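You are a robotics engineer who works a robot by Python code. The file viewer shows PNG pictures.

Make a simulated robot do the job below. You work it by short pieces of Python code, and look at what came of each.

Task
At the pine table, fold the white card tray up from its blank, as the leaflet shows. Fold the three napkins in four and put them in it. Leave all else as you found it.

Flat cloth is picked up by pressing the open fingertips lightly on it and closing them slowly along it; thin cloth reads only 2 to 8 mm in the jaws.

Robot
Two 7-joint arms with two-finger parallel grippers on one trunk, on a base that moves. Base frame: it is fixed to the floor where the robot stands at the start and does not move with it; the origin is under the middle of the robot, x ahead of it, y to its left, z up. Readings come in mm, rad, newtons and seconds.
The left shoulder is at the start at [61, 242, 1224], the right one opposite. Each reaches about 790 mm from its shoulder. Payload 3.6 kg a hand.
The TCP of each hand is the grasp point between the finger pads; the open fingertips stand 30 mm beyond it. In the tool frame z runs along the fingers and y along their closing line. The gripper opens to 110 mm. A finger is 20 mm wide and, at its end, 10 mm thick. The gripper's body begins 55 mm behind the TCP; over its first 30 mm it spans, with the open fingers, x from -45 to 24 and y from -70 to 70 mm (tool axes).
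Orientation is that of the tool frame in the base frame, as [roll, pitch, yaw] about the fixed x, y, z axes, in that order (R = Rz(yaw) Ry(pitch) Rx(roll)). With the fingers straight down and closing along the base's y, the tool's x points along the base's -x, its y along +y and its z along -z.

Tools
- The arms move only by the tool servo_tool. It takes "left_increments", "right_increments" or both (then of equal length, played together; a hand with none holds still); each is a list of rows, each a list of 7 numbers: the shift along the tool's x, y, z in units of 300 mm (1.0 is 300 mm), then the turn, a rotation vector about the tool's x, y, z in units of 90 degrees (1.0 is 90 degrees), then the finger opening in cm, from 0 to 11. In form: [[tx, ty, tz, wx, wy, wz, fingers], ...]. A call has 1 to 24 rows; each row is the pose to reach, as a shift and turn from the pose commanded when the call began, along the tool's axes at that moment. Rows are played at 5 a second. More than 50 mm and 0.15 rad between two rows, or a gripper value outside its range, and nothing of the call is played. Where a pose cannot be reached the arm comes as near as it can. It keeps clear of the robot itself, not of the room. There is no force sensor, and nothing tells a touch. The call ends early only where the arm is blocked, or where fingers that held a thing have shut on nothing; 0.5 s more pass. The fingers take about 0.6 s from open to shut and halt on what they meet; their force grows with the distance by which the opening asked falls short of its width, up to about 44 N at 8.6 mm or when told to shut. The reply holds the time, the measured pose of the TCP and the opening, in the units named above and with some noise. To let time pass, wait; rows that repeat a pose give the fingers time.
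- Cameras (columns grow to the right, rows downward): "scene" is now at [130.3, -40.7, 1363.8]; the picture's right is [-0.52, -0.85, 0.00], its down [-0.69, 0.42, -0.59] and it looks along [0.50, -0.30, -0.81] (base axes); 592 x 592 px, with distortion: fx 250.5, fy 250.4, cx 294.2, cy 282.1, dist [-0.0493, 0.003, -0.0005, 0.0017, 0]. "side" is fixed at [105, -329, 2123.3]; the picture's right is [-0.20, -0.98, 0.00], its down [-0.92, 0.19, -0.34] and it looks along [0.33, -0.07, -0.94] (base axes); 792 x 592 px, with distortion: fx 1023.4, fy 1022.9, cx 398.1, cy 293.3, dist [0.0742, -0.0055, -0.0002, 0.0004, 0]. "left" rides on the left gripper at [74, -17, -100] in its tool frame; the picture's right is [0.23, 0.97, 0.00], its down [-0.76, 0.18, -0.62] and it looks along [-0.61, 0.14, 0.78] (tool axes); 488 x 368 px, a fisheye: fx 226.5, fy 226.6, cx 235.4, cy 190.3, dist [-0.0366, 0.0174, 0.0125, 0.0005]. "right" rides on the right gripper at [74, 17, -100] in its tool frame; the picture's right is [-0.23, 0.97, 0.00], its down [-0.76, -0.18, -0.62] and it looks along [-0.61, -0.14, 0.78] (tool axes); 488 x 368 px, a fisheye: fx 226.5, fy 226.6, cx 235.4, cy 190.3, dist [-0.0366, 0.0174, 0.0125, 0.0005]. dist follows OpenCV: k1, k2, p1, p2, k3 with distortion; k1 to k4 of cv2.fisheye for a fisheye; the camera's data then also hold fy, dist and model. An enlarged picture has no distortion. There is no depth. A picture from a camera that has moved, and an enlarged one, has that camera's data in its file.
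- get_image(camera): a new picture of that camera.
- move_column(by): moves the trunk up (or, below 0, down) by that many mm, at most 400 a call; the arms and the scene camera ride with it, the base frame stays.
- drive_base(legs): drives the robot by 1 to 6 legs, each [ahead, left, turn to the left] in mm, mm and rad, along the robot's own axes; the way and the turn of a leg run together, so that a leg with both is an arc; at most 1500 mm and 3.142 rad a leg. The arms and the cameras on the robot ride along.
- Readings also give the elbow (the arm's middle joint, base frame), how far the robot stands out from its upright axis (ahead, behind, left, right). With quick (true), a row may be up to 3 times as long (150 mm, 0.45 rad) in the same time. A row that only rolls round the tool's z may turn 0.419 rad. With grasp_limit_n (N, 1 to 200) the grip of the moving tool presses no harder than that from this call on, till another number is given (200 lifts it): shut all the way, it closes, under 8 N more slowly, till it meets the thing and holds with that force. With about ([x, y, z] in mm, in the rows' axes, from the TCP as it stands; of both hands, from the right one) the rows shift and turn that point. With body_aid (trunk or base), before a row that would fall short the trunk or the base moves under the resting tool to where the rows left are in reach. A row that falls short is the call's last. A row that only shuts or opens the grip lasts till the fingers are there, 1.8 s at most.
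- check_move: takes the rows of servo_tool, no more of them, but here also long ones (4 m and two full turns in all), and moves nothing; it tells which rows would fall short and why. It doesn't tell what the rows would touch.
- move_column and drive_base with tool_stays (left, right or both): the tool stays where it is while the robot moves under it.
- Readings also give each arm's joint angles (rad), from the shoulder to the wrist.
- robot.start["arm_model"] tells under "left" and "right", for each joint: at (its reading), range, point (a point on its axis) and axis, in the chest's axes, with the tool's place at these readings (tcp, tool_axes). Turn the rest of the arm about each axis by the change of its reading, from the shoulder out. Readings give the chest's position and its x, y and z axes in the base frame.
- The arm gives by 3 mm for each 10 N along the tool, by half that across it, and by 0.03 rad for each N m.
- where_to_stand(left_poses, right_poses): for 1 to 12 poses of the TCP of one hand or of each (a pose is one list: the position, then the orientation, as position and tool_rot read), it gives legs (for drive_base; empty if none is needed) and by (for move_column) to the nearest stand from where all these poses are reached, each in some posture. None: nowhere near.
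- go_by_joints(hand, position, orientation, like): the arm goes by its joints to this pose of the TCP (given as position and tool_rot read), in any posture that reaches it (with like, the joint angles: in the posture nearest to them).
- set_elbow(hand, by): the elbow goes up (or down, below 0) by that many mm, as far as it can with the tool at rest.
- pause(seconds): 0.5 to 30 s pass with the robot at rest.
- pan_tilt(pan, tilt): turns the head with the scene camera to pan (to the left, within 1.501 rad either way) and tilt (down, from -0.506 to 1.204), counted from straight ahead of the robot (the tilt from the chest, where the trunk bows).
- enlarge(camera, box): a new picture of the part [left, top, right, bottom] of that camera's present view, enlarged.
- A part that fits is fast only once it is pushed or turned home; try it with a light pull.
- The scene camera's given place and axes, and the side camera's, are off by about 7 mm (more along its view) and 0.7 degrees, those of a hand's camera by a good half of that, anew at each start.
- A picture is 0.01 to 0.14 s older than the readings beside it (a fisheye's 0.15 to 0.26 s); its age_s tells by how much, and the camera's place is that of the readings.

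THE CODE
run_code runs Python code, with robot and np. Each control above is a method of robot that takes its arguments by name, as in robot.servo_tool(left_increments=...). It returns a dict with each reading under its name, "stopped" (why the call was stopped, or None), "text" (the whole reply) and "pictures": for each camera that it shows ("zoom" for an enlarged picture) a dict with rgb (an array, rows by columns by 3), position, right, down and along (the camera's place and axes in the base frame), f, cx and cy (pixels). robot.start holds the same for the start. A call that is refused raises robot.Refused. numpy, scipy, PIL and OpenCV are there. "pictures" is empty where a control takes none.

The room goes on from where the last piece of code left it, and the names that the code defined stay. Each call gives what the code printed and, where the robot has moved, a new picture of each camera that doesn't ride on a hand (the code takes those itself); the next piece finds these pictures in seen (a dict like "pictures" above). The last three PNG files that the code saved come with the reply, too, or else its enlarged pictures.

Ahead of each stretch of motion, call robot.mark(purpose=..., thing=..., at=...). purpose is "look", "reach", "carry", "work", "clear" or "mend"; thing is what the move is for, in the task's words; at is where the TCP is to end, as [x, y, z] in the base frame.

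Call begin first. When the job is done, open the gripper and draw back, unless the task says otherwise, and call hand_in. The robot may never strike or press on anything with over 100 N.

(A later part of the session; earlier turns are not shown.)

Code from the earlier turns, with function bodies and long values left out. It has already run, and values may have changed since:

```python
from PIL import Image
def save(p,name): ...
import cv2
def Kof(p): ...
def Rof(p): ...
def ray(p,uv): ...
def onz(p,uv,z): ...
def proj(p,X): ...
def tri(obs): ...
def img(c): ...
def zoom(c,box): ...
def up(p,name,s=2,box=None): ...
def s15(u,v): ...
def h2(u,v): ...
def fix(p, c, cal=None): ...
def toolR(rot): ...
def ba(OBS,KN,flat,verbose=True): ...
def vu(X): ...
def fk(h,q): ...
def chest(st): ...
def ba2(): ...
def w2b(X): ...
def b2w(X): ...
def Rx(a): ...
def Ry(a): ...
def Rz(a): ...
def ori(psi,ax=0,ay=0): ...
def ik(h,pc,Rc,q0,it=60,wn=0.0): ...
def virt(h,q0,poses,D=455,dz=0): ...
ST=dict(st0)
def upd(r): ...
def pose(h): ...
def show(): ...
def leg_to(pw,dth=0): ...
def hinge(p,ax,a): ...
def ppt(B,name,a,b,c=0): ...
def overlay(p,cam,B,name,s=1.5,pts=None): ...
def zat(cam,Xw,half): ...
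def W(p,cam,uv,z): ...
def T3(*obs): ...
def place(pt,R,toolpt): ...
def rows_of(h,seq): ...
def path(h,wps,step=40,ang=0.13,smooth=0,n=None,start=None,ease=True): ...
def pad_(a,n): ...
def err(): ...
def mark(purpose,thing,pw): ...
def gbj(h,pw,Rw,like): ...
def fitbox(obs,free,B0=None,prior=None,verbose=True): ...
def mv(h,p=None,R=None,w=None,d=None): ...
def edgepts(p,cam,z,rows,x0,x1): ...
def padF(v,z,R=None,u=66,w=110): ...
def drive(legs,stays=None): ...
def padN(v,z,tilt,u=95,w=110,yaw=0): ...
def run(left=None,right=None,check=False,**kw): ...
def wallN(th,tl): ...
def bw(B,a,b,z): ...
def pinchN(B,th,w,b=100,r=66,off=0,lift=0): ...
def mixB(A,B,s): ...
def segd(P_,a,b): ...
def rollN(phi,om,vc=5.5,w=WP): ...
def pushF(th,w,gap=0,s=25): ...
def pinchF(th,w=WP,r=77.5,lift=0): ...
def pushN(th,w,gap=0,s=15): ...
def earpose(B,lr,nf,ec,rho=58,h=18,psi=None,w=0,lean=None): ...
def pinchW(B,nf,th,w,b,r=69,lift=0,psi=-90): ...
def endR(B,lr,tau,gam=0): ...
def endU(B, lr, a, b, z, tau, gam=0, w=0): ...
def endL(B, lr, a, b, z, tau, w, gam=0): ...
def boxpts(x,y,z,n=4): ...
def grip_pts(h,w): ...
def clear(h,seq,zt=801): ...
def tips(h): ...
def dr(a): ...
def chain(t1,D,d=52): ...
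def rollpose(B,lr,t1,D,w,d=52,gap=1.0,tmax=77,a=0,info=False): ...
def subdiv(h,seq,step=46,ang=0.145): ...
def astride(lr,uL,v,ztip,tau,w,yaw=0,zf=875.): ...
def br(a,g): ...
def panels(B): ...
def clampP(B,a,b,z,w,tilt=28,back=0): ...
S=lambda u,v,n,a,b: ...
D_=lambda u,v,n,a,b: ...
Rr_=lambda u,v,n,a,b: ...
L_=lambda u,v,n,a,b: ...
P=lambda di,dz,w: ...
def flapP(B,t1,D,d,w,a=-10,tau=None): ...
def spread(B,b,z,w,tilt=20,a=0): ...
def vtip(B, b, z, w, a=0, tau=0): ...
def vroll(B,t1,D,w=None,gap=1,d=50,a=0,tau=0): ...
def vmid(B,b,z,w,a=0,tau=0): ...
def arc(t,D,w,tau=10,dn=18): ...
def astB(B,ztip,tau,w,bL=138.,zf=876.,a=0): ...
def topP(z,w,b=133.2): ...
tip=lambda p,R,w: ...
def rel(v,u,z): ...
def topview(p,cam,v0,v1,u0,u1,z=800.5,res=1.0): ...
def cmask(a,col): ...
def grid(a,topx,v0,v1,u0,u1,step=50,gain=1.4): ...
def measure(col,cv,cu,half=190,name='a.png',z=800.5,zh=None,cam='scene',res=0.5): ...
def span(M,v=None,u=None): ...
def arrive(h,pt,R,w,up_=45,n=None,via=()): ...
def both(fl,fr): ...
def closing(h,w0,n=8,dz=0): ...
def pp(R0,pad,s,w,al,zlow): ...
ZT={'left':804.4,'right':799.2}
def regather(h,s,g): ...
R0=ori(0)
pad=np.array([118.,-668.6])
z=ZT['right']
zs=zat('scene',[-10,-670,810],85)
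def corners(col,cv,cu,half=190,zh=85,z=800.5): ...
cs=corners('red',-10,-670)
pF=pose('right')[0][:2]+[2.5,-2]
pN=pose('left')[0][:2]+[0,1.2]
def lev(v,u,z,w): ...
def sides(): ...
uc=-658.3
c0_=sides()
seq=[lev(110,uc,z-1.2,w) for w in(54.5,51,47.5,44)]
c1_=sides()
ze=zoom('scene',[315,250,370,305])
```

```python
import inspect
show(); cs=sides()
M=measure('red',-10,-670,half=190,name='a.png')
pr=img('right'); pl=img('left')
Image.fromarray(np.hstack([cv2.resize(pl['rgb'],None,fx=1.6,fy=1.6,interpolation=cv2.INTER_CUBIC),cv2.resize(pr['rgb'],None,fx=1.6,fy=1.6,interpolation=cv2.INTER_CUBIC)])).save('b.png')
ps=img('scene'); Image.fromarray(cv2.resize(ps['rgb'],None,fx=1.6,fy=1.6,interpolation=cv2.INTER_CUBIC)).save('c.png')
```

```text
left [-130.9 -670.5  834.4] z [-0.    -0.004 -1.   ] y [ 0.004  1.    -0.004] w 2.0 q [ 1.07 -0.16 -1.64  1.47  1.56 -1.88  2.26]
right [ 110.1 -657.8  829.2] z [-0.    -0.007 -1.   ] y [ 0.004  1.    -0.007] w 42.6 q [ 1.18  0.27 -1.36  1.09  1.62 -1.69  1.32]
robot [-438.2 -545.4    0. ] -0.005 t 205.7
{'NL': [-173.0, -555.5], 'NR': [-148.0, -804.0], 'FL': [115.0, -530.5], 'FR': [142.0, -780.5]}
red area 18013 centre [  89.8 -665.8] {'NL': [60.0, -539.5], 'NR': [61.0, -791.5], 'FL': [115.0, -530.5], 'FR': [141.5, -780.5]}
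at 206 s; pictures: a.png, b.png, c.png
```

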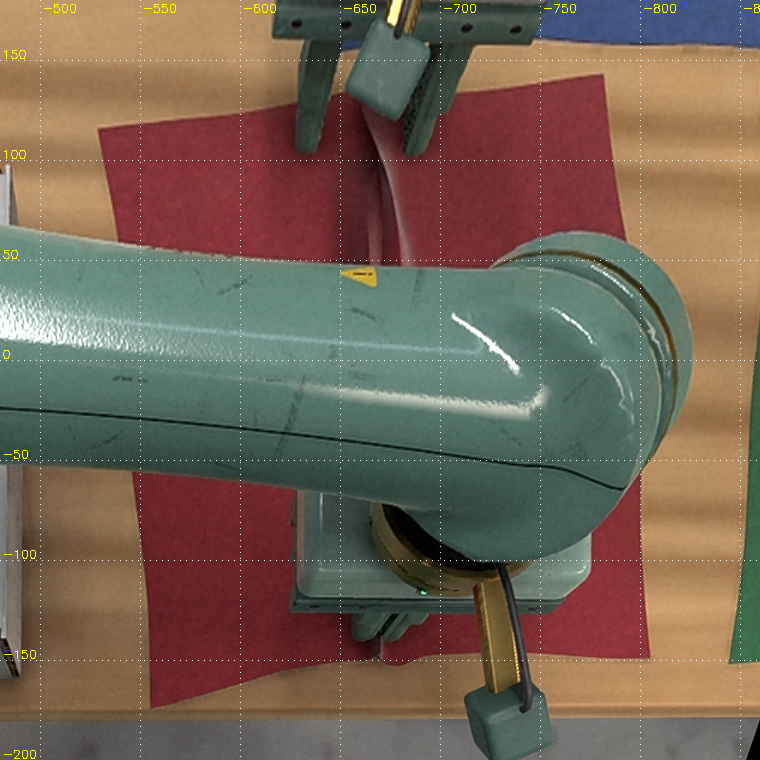

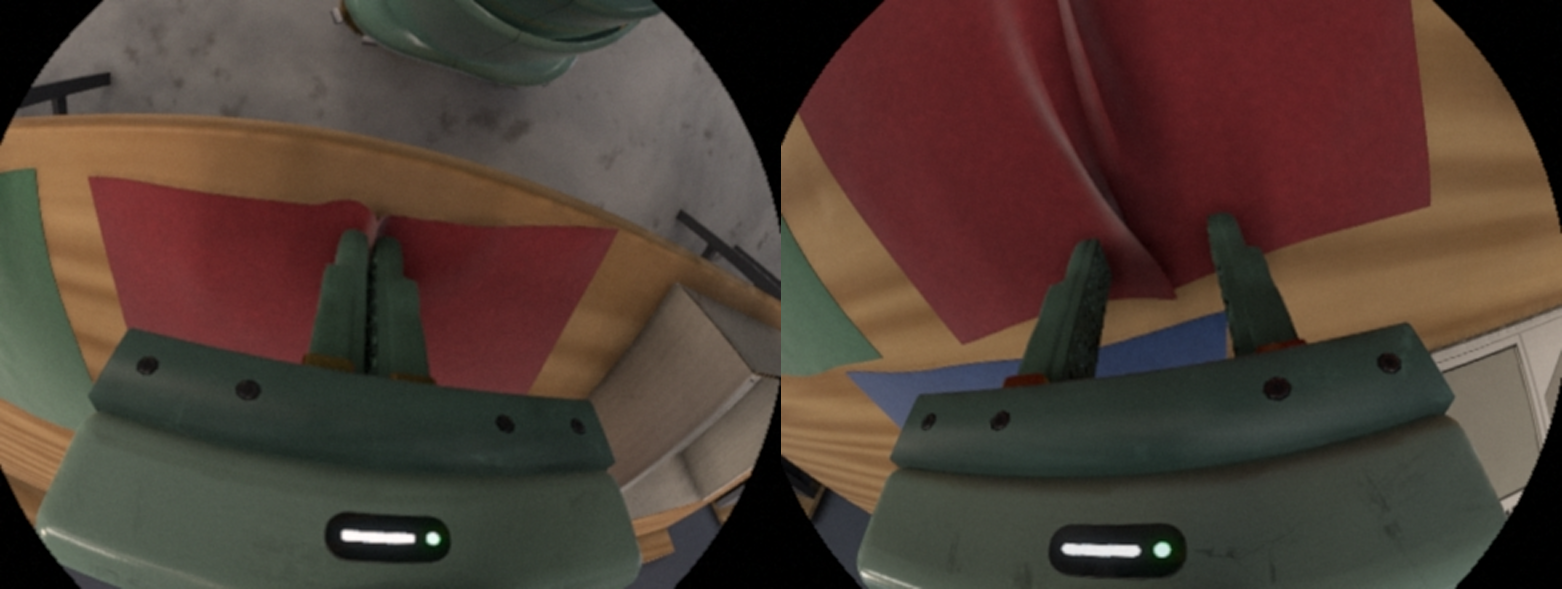

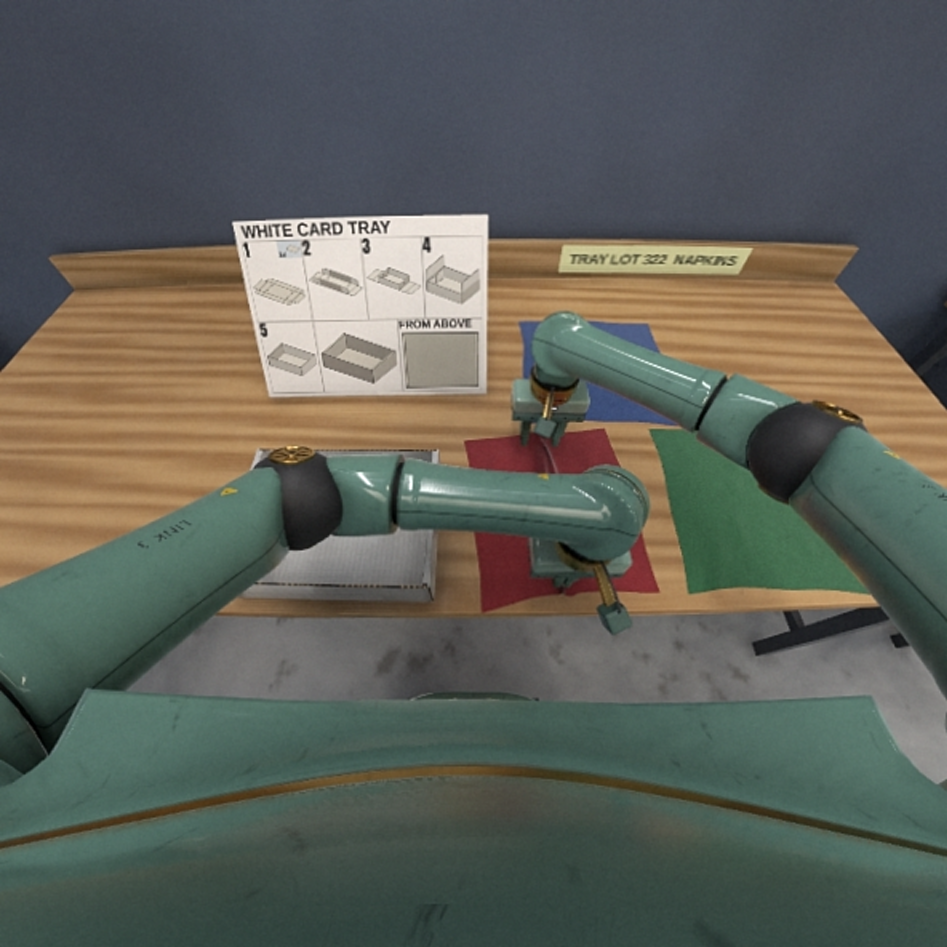

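```python
mark('work','red napkin: pinch the middle ridge at the far edge',[110,-631,828])
ws=[37,30,23,16,9,0]; pads=np.linspace(-636.3,-631,7)[1:]
seq=[pp(R0,(110,pu),+1,max(w,2),0,ZT['right']-1.2) for w,pu in zip(ws,pads)]
seq[-1]=(seq[-1][0],seq[-1][1],0)
for s in seq: print(s[0].round(1),s[2])
run(right=seq,grasp_limit_n=30)
show(); cs=sides()
pr=img('right'); pl=img('left')
Image.fromarray(np.hstack([cv2.resize(pl['rgb'],None,fx=1.6,fy=1.6,interpolation=cv2.INTER_CUBIC),cv2.resize(pr['rgb'],None,fx=1.6,fy=1.6,interpolation=cv2.INTER_CUBIC)])).save('b.png')
M=measure('red',-10,-670,half=190,name='a.png')
```

```text
[ 110.  -653.9  828. ] 37
[ 110.  -649.5  828. ] 30
[ 110.  -645.2  828. ] 23
[ 110.  -640.8  828. ] 16
[ 110.  -636.4  828. ] 9
[ 110. -632.  828.] 0
left [-130.9 -670.4  834.4] err [0.1 0.1 1.7] [-0.21 -0.11 -0.24] w 2.0 q [ 1.07 -0.16 -1.64  1.47  1.56 -1.88  2.26]
right [ 110.2 -631.7  830.2] err [0.2 0.3 2.2] [-0.32 -0.29 -0.13] w 2.0 q [ 1.19  0.2  -1.37  1.04  1.61 -1.69  1.35]
left [-130.9 -670.4  834.4] z [ 0.002 -0.004 -1.   ] y [ 0.004  1.    -0.004] w 2.0 q [ 1.07 -0.16 -1.64  1.47  1.56 -1.88  2.26]
right [ 110.2 -631.7  830.2] z [ 0.005 -0.006 -1.   ] y [ 0.002  1.    -0.006] w 2.0 q [ 1.19  0.2  -1.37  1.04  1.61 -1.69  1.35]
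robot [-438.2 -545.4    0. ] -0.005 t 207.3
{'NL': [-189.5, -567.5], 'NR': [-121.0, -804.5], 'FL': [91.0, -497.5], 'FR': [158.5, -727.0]}
red area 17263 centre [  90.1 -645.7] {'NL': [65.0, -506.0], 'NR': [64.5, -759.5], 'FL': [91.0, -497.5], 'FR': [157.5, -727.5]}
at 207 s; pictures: scene, side, b.png, a.png
```

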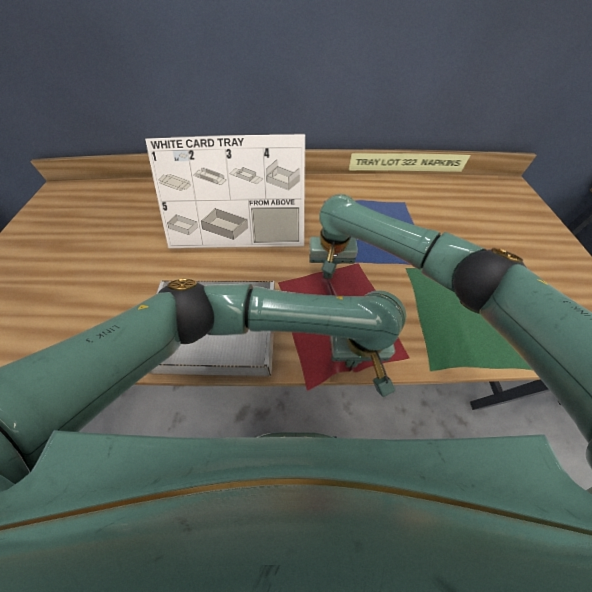

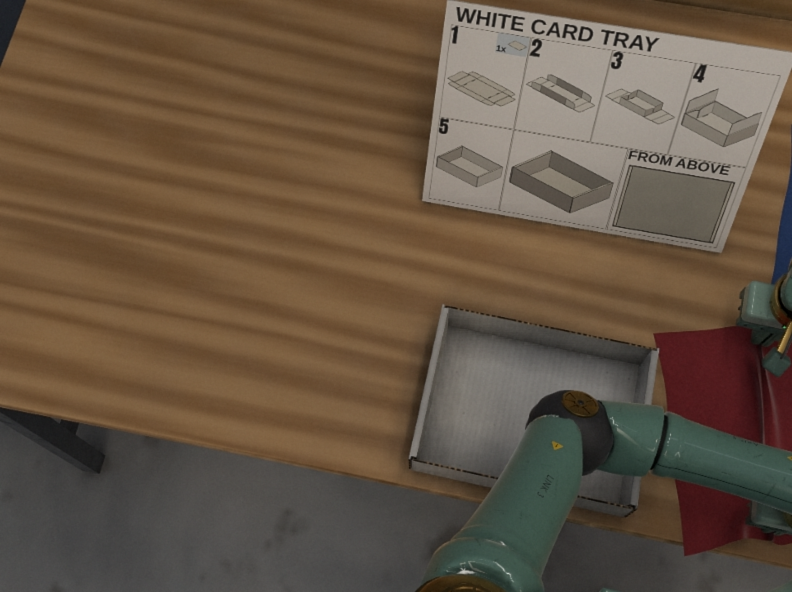

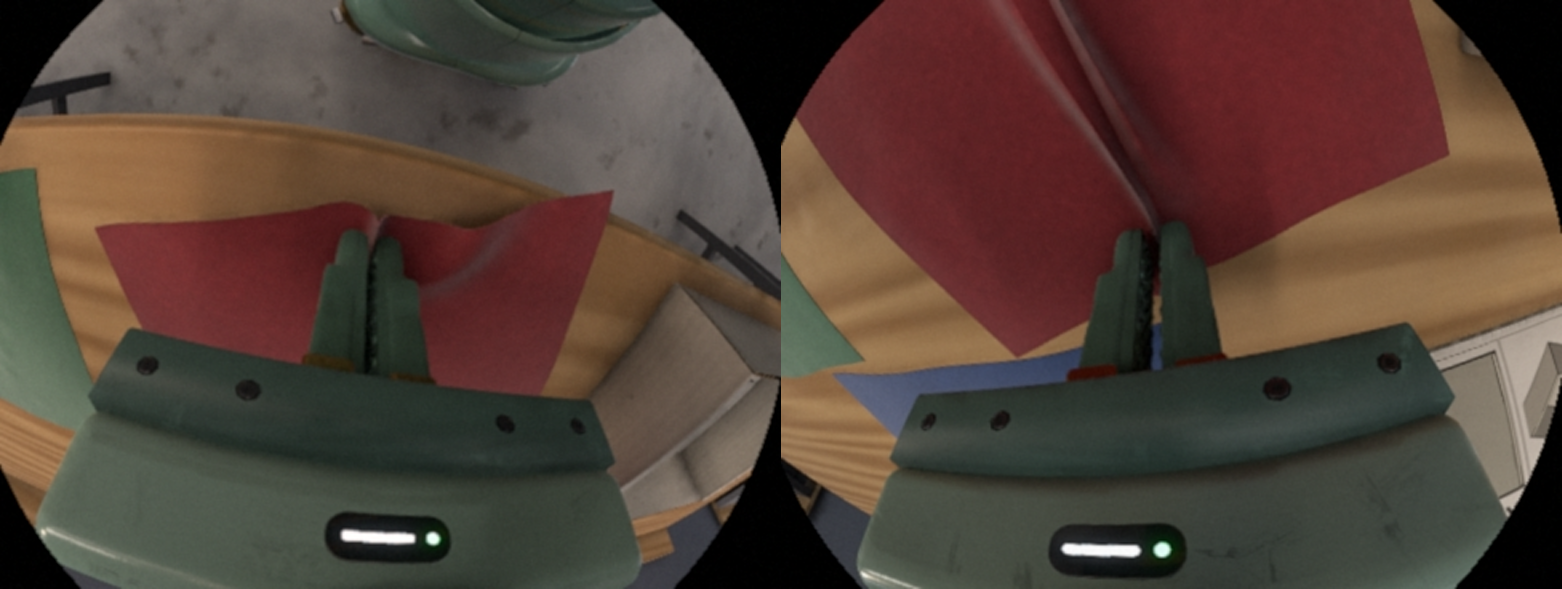

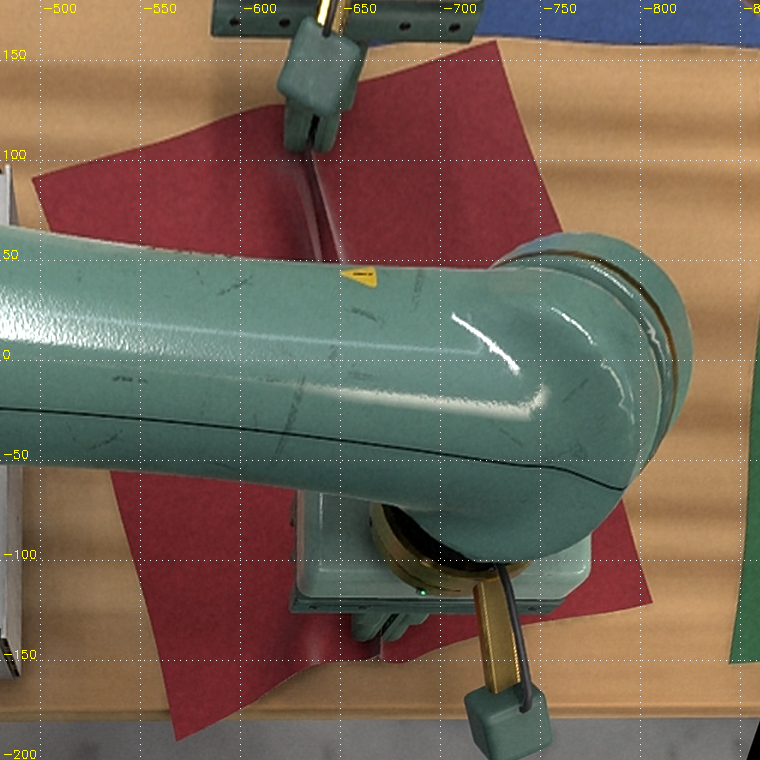

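```python
p=zat('scene',[100,-640,805],30); Image.fromarray(p['rgb']).save('a.png'); print(p['rgb'].shape)
p=zoom('right',[170,70,310,190]); a=p['rgb'].astype(float); a=np.clip((a/255)**0.7*255*1.25,0,255).astype(np.uint8); Image.fromarray(a).save('b.png')
p=zat('side',[60,-630,805],55); a=p['rgb'].astype(float); a=np.clip((a/255)**0.7*255*1.25,0,255).astype(np.uint8); Image.fromarray(a).save('c.png')
```

```text
(592, 592, 3)
at 207 s; pictures: a.png, b.png, c.png
```

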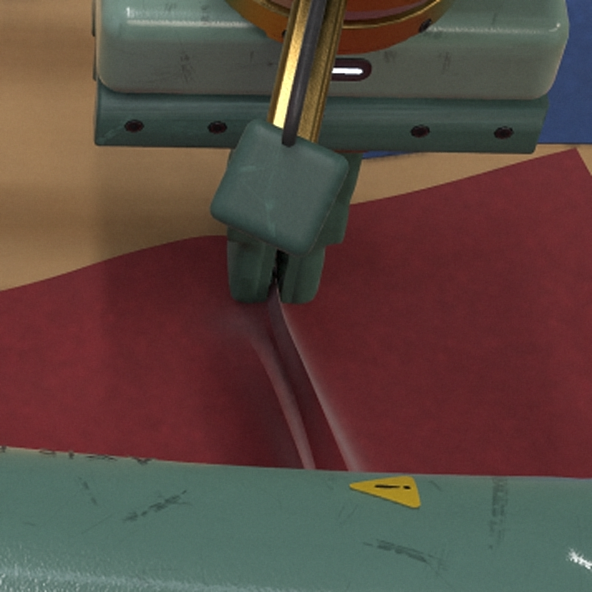

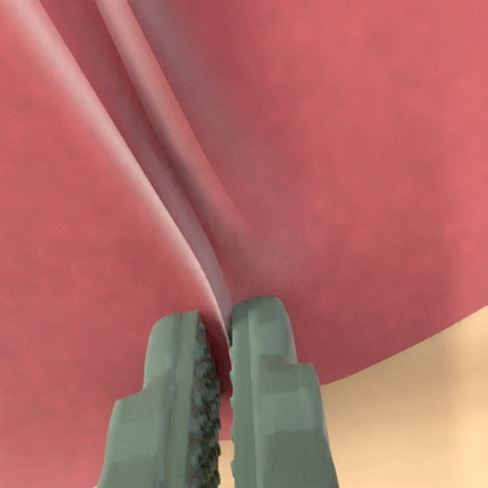

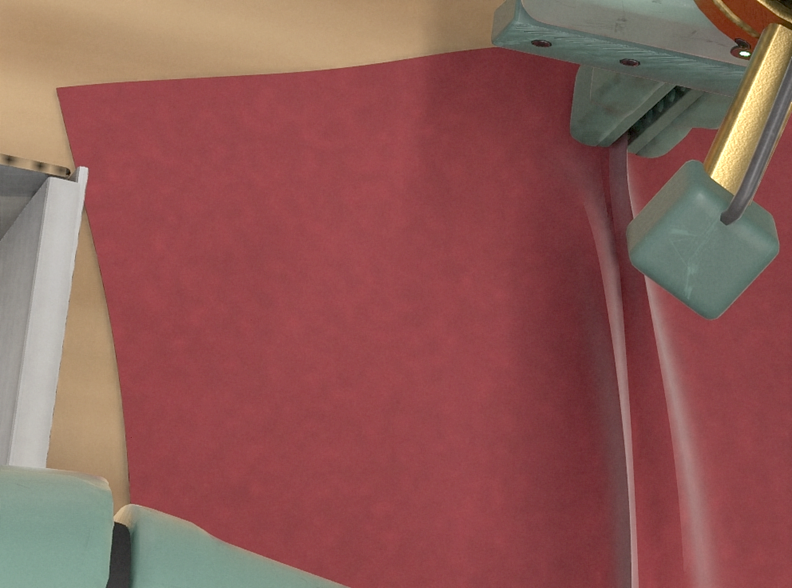

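```python
mark('mend','red napkin: roll the pleat out at the far edge',[111,-684,831])
seq=[(np.array([110+0.2*i,-649+17*np.cos(a),829.5+18*np.sin(a)]),R0,0) for i,a in enumerate(np.radians([35,70,105,140]))]
seq+=[(np.array([111,-673,834.]),R0,0),(np.array([111,-684,831.]),R0,0)]
run(right=seq)
cs=sides()
def hands(name='b.png',g=0.8):
    pr=img('right'); pl=img('left')
    a=np.hstack([cv2.resize(x['rgb'],None,fx=1.6,fy=1.6,interpolation=cv2.INTER_CUBIC) for x in(pl,pr)])
    Image.fromarray(np.clip((a/255.)**g*255,0,255).astype(np.uint8)).save(name)
M=measure('red',-10,-670,half=190,name='a.png'); hands()
```

```text
left [-130.8 -670.4  834.4] err [0.2 0.1 1.7] [-0.21  0.   -0.24] w 2.0 q [ 1.07 -0.16 -1.64  1.47  1.56 -1.88  2.26]
right [ 110.8 -683.2  831.8] err [-0.2  0.8  0.8] [-0.21 -0.11 -0.18] w 2.3 q [ 1.18  0.34 -1.34  1.14  1.62 -1.7   1.3 ]
{'NL': [-170.5, -553.5], 'NR': [-125.5, -805.0], 'FL': [121.0, -542.0], 'FR': [150.5, -745.0]}
red area 15614 centre [  88.9 -654.5] {'NL': [59.0, -548.0], 'NR': [65.0, -764.0], 'FL': [121.0, -542.0], 'FR': [149.5, -746.0]}
at 209 s; pictures: scene, side, a.png, b.png
```

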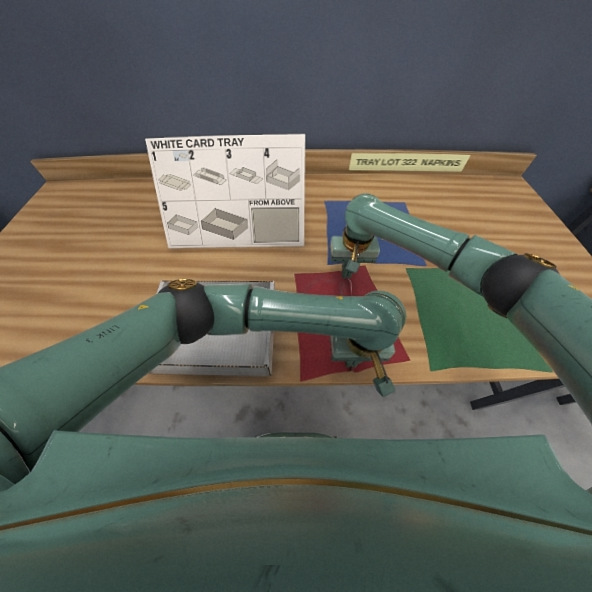

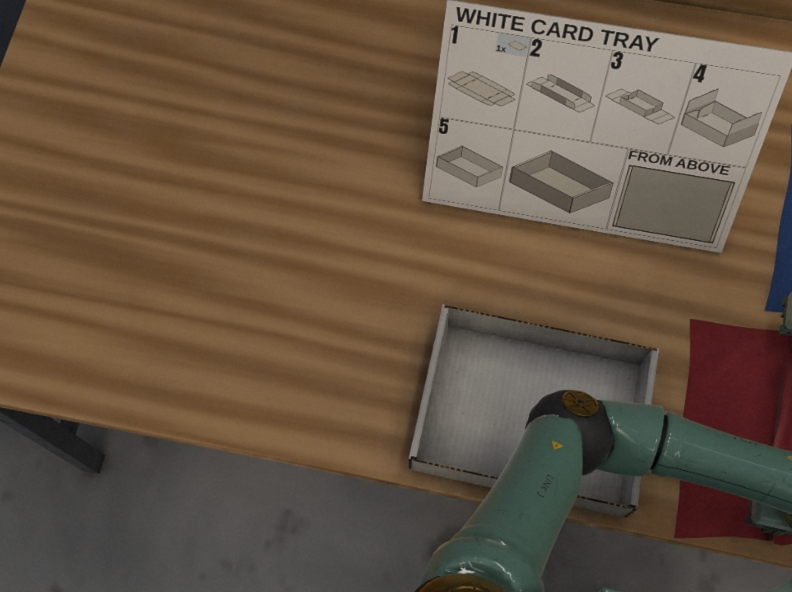

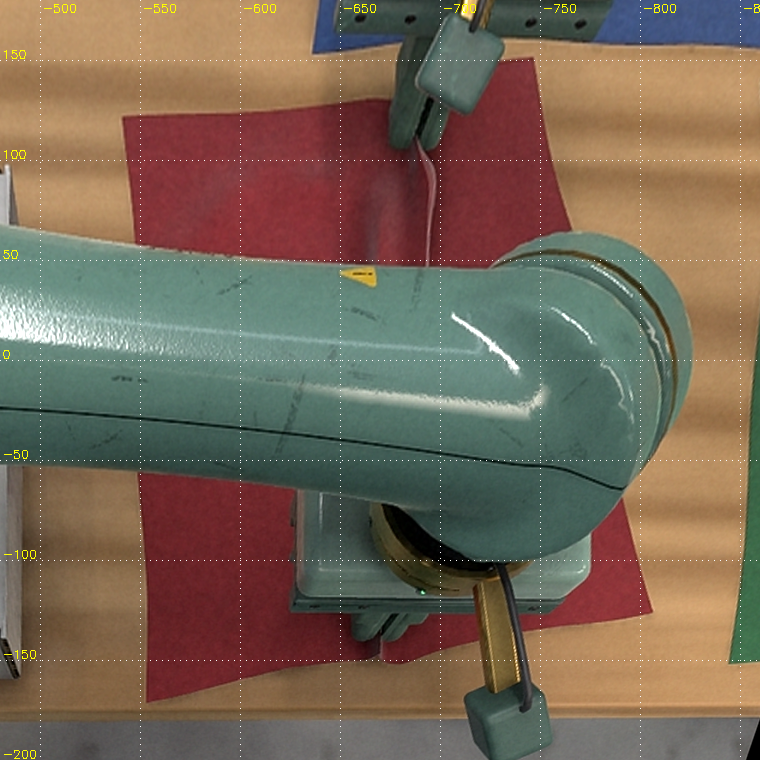

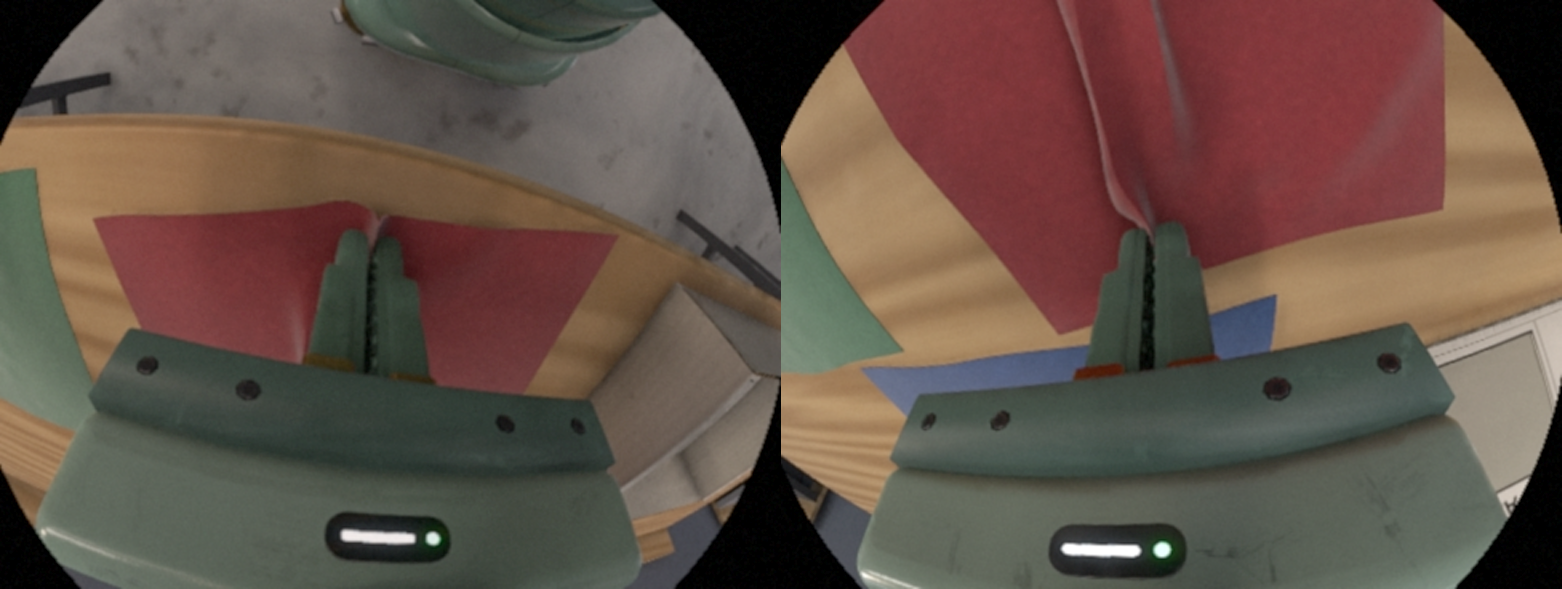

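```python
mark('mend','red napkin: draw the left half into the far pinch',[111,-684,829])
pad=(111,-685); z=ZT['right']
def P_(w,al,zl): return pp(R0,pad,-1,w,al,zl)
seq=[P_(14,0,z+2.6),P_(32,0,z+2.6),P_(47,-1,z+2.0),P_(47,-2.5,z+0.6),P_(47,-2.5,z-0.4)]
run(right=seq,grasp_limit_n=6)
c0=sides()
seq=[P_(43,-2.6,z-0.4),P_(39,-2.8,z-0.4),P_(35,-3.0,z-0.4)]
run(right=seq)
c1=sides(); print({k:(c1[k]-c0[k]).tolist() for k in c0})
M=measure('red',-10,-670,half=190,name='a.png'); hands()
```

```text
left [-130.9 -670.5  834.4] err [0.1 0.  1.7] [-0.21  0.   -0.24] w 2.0 q [ 1.07 -0.16 -1.64  1.47  1.56 -1.88  2.26]
right [ 111.  -659.4  830.6] err [0.  0.9 0.5] [ 0.   -0.   -0.18] w 47.2 q [ 1.19  0.26 -1.37  1.08  1.61 -1.73  1.35]
{'NL': [-170.5, -553.5], 'NR': [-128.5, -805.0], 'FL': [120.5, -540.0], 'FR': [151.0, -745.0]}
left [-130.9 -670.5  834.4] err [0.1 0.  1.7] [-0.21  0.   -0.24] w 2.0 q [ 1.07 -0.16 -1.64  1.47  1.56 -1.88  2.26]
right [ 111.2 -665.6  830.2] err [0.2 0.3 0.1] [-0.01  0.   -0.18] w 34.6 q [ 1.19  0.26 -1.37  1.08  1.61 -1.73  1.34]
{'NL': [-167.0, -552.0], 'NR': [-129.0, -805.5], 'FL': [124.5, -551.0], 'FR': [151.0, -743.5]}
{'NL': [3.5, 1.5], 'NR': [-0.5, -0.5], 'FL': [4.0, -11.0], 'FR': [0.0, 1.5]}
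red area 15595 centre [  89.7 -659.3] {'NL': [58.0, -555.0], 'NR': [65.5, -767.0], 'FL': [124.5, -551.0], 'FR': [150.5, -743.5]}
at 211 s; pictures: scene, side, a.png, b.png
```

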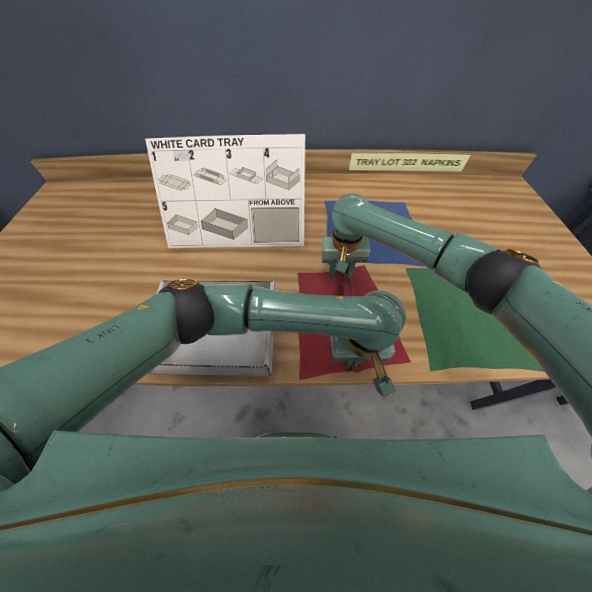

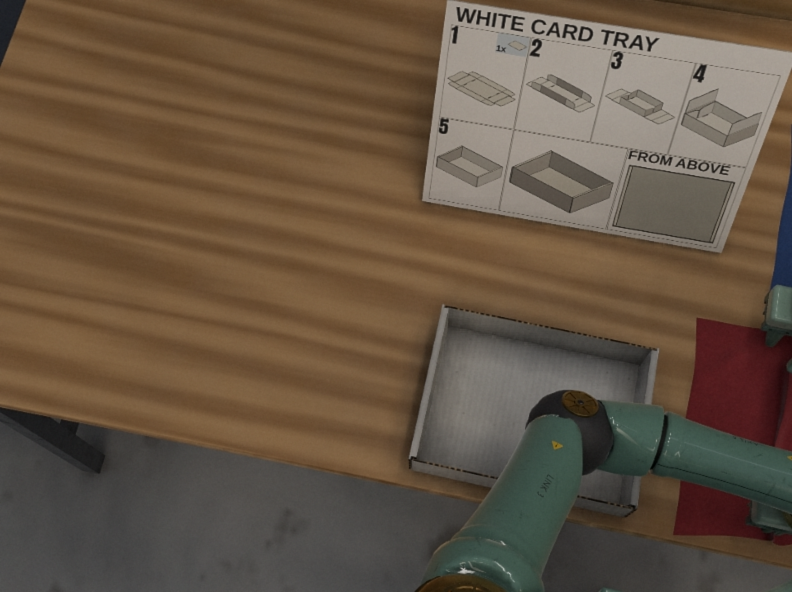

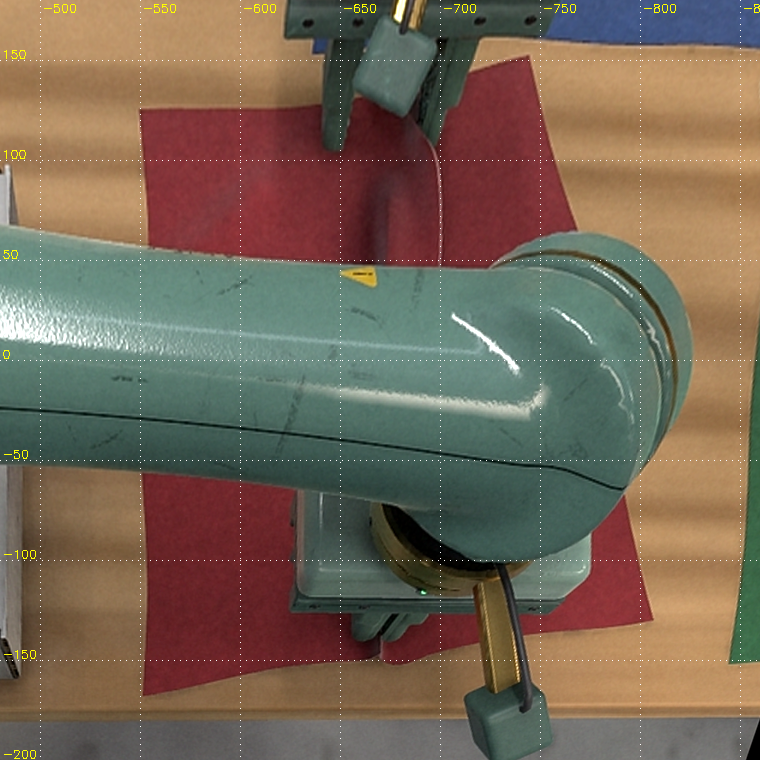

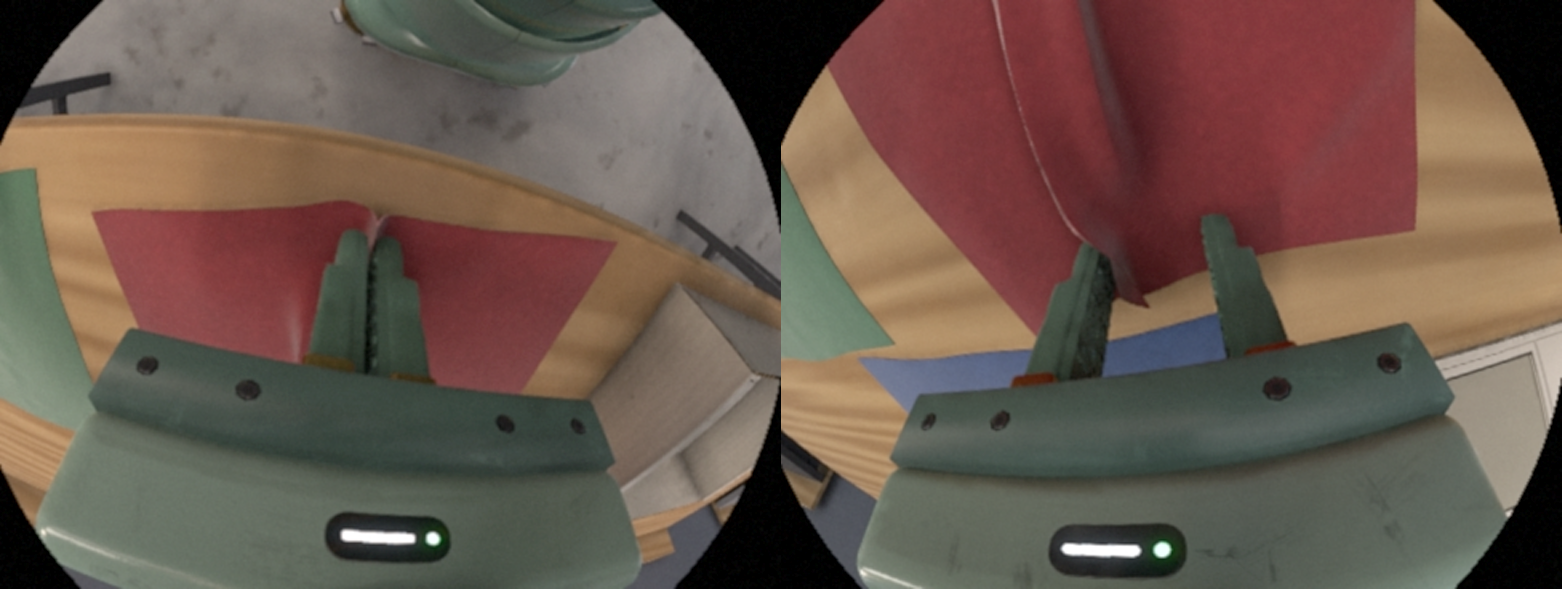

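```python
seq=[P_(w,al,z-0.4) for w,al in[(30,-3.2),(25,-3.5),(20,-3.8),(15,-4),(9,-4),(2,-3)]]; seq[-1]=(seq[-1][0],seq[-1][1],0)
run(right=seq,grasp_limit_n=30)
c2=sides(); print({k:(c2[k]-c1[k]).tolist() for k in c0})
M=measure('red',-10,-670,half=190,name='a.png'); hands()
```

```text
left [-130.9 -670.5  834.4] err [0.1 0.  1.7] [-0.21 -0.11 -0.24] w 2.0 q [ 1.07 -0.16 -1.64  1.47  1.56 -1.88  2.26]
right [ 110.9 -681.6  830.5] err [-0.1  0.9  1.3] [ 0.1   0.11 -0.07] w 2.3 q [ 1.18  0.31 -1.36  1.11  1.62 -1.73  1.33]
{'NL': [-151.5, -551.0], 'NR': [-130.0, -805.5], 'FL': [137.0, -601.5], 'FR': [146.0, -751.5]}
{'NL': [15.5, 1.0], 'NR': [-1.0, 0.0], 'FL': [12.5, -50.5], 'FR': [-5.0, -8.0]}
red area 13189 centre [  90.3 -677.2] {'NL': [54.5, -587.5], 'NR': [65.5, -767.5], 'FL': [136.5, -601.0], 'FR': [145.0, -752.0]}
at 213 s; pictures: scene, side, a.png, b.png
```

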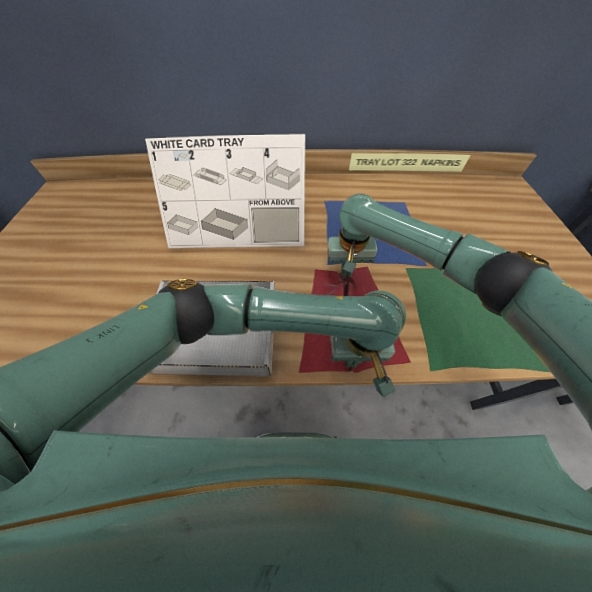

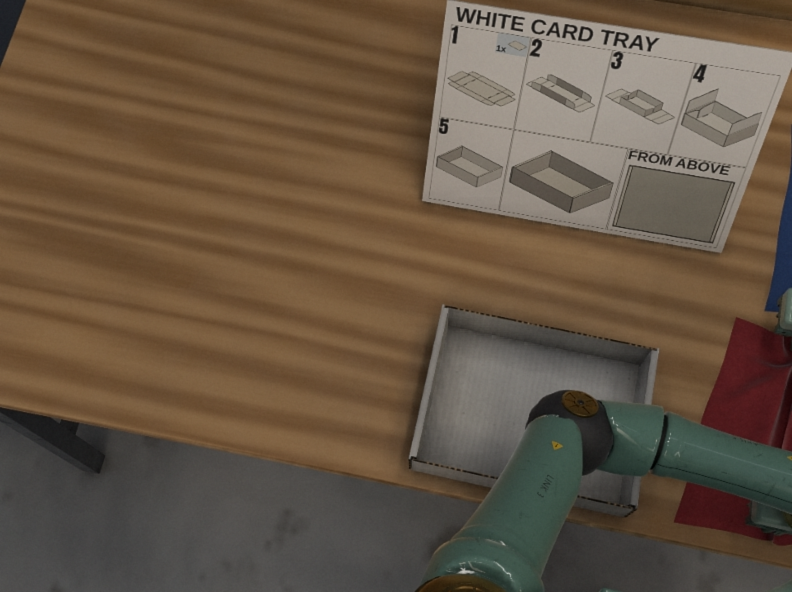

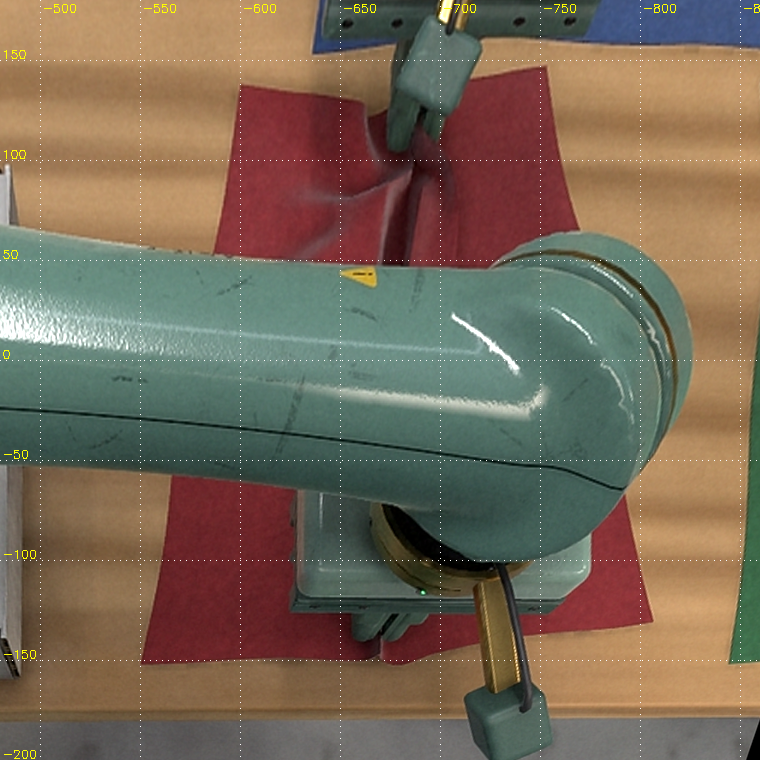

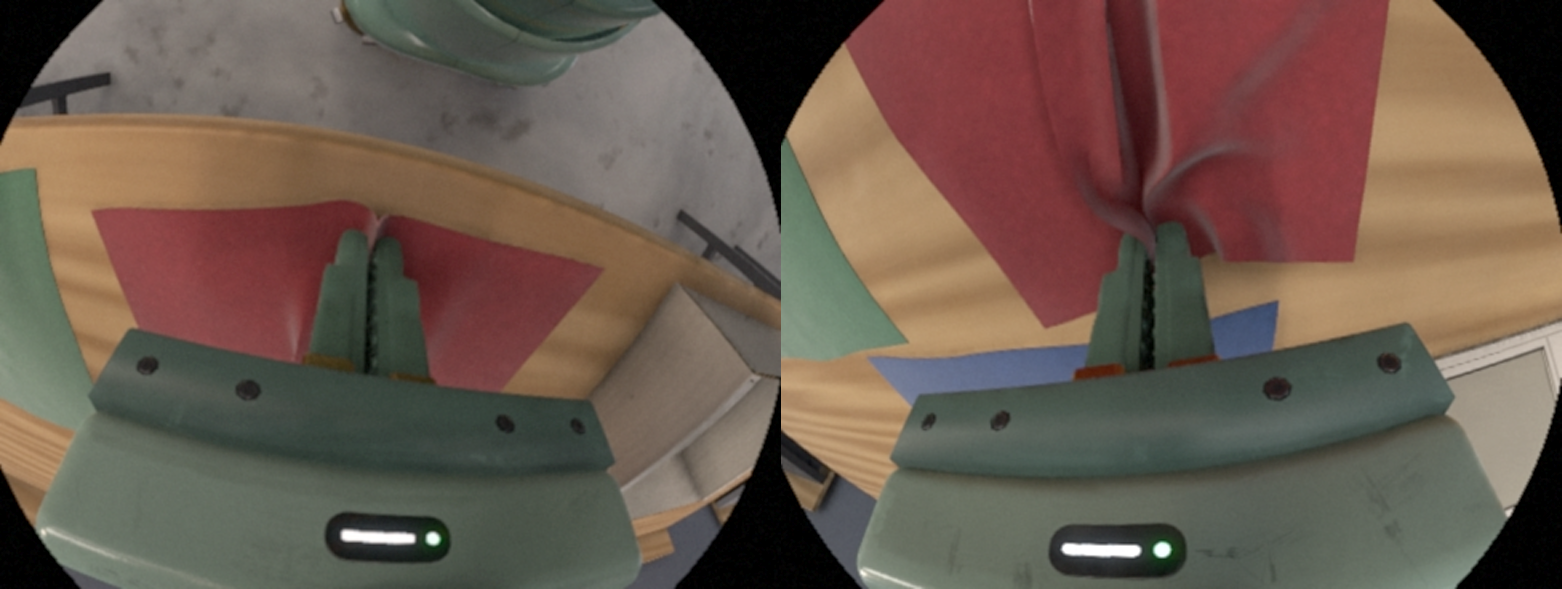

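```python
mark('work','red napkin: lift by its middle line so that it hangs in half',[-10,-690,990])
sl=path('left',[(np.array([-131,-676,900.]),R0,0),(np.array([-131,-690,995.]),R0,0)],n=7,smooth=20)
sr=path('right',[(np.array([111,-684,895.]),R0,0),(np.array([111,-688,990.]),R0,0)],n=7,smooth=20)
run(left=sl,right=sr)
p=zat('scene',[-10,-690,900],110); Image.fromarray(p['rgb']).save('a.png')
p=zat('side',[-10,-640,880],190); Image.fromarray(p['rgb']).save('c.png'); hands()
```

```text
left [-130.7 -689.7  995.3] err [0.3 0.3 0.3] [0.02 0.   0.05] w 2.0 q [ 1.44 -0.24 -1.5   1.61  2.06 -2.12  2.55]
right [ 110.8 -687.5  990.1] err [-0.2  0.5  0.1] [-0.26  0.   -0.35] w 2.3 q [ 1.47  0.45 -1.36  1.39  2.03 -2.02  1.59]
at 216 s; pictures: scene, side, a.png, c.png, b.png
```

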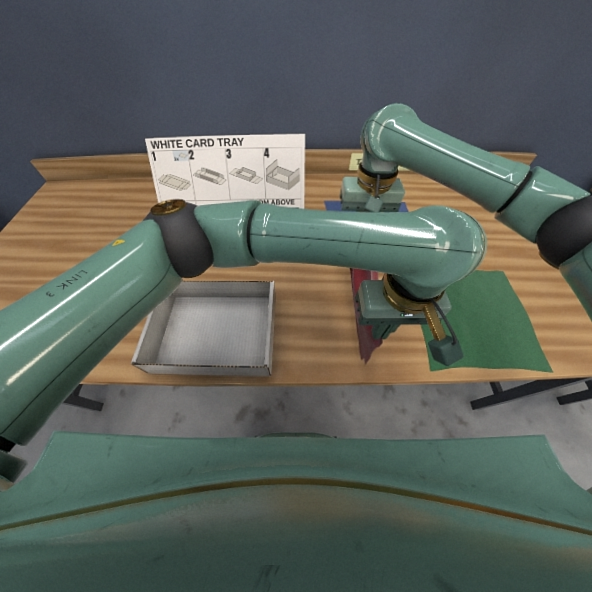

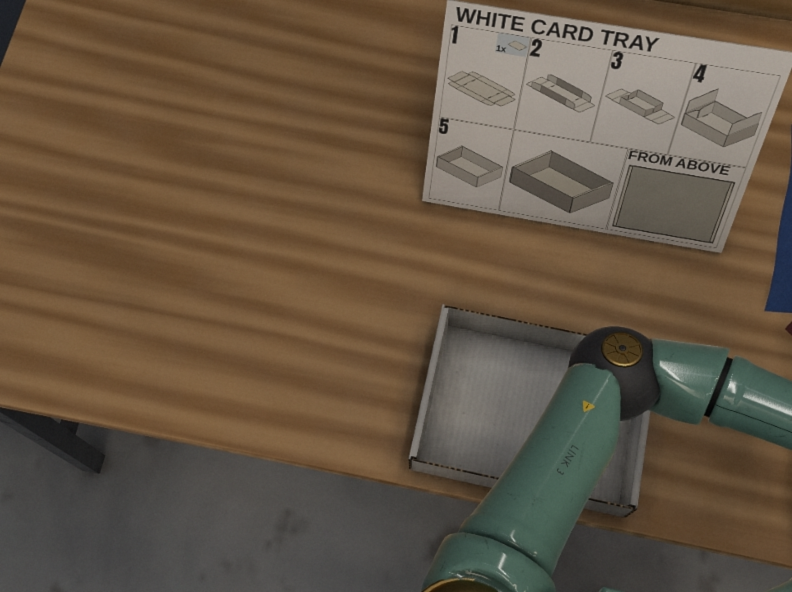

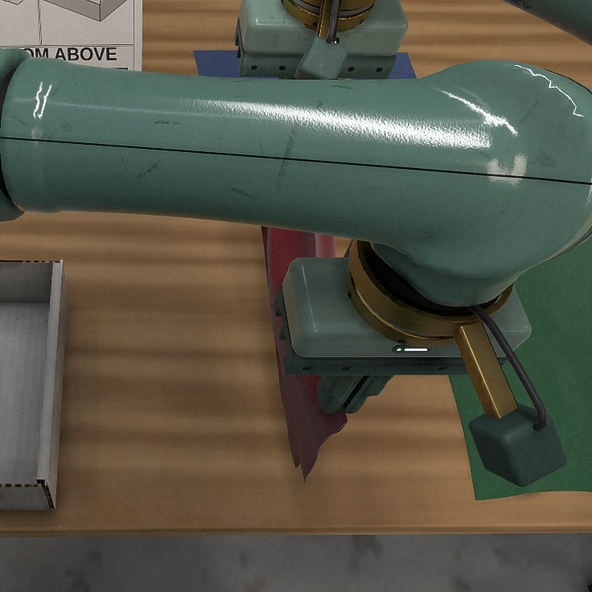

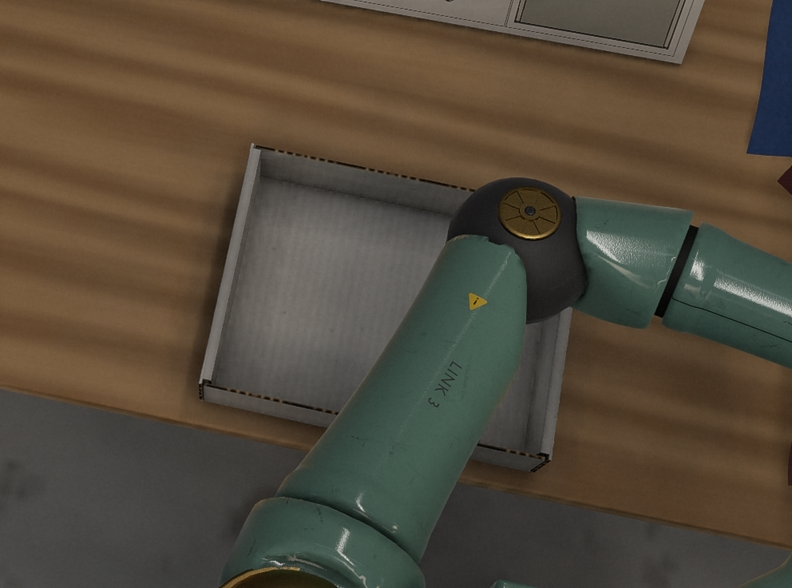

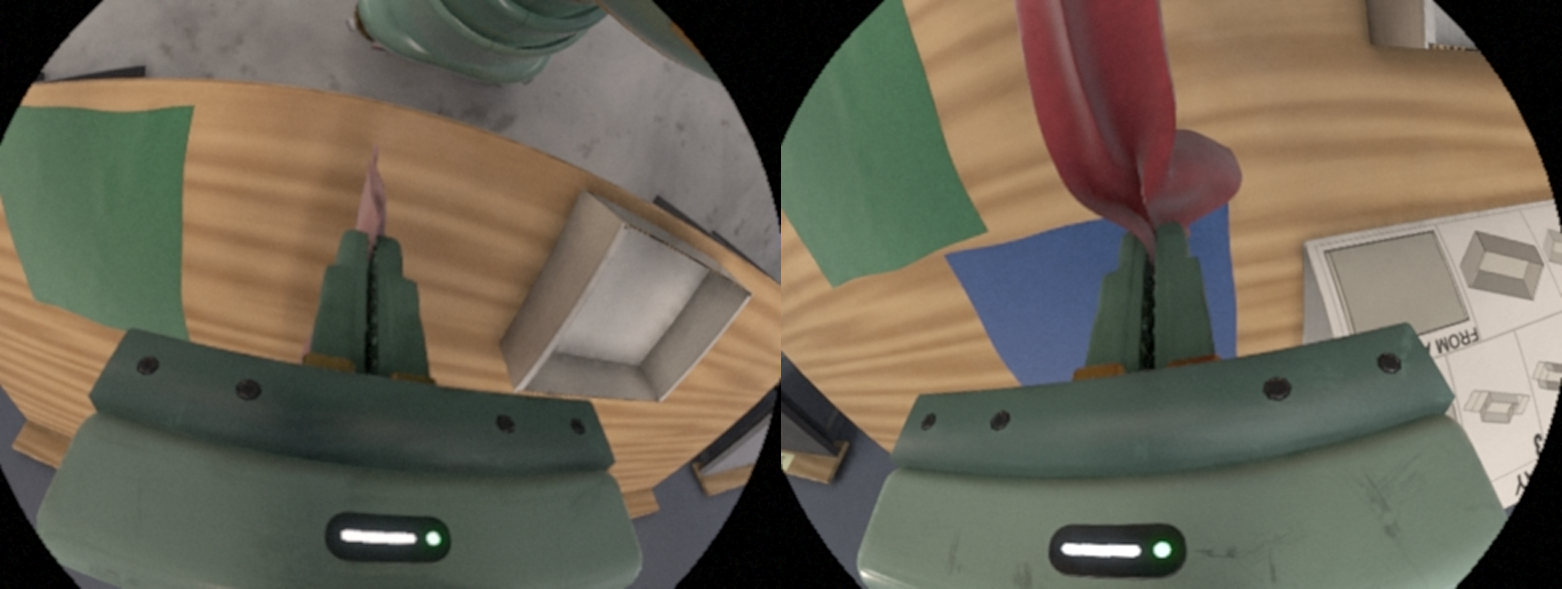

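```python
def gam(a,g=0.75,k=1.15): return np.clip((a/255.)**g*255*k,0,255).astype(np.uint8)
p=zoom('right',[120,0,340,200]); Image.fromarray(cv2.resize(gam(p['rgb']),None,fx=1.6,fy=1.6)).save('b.png')
p=zoom('scene',[325,255,425,375]); Image.fromarray(gam(p['rgb'])).save('a.png')
p=zoom('side',[692,280,792,380]); Image.fromarray(gam(p['rgb'])).save('c.png')
```

```text
at 216 s; pictures: b.png, a.png, c.png
```

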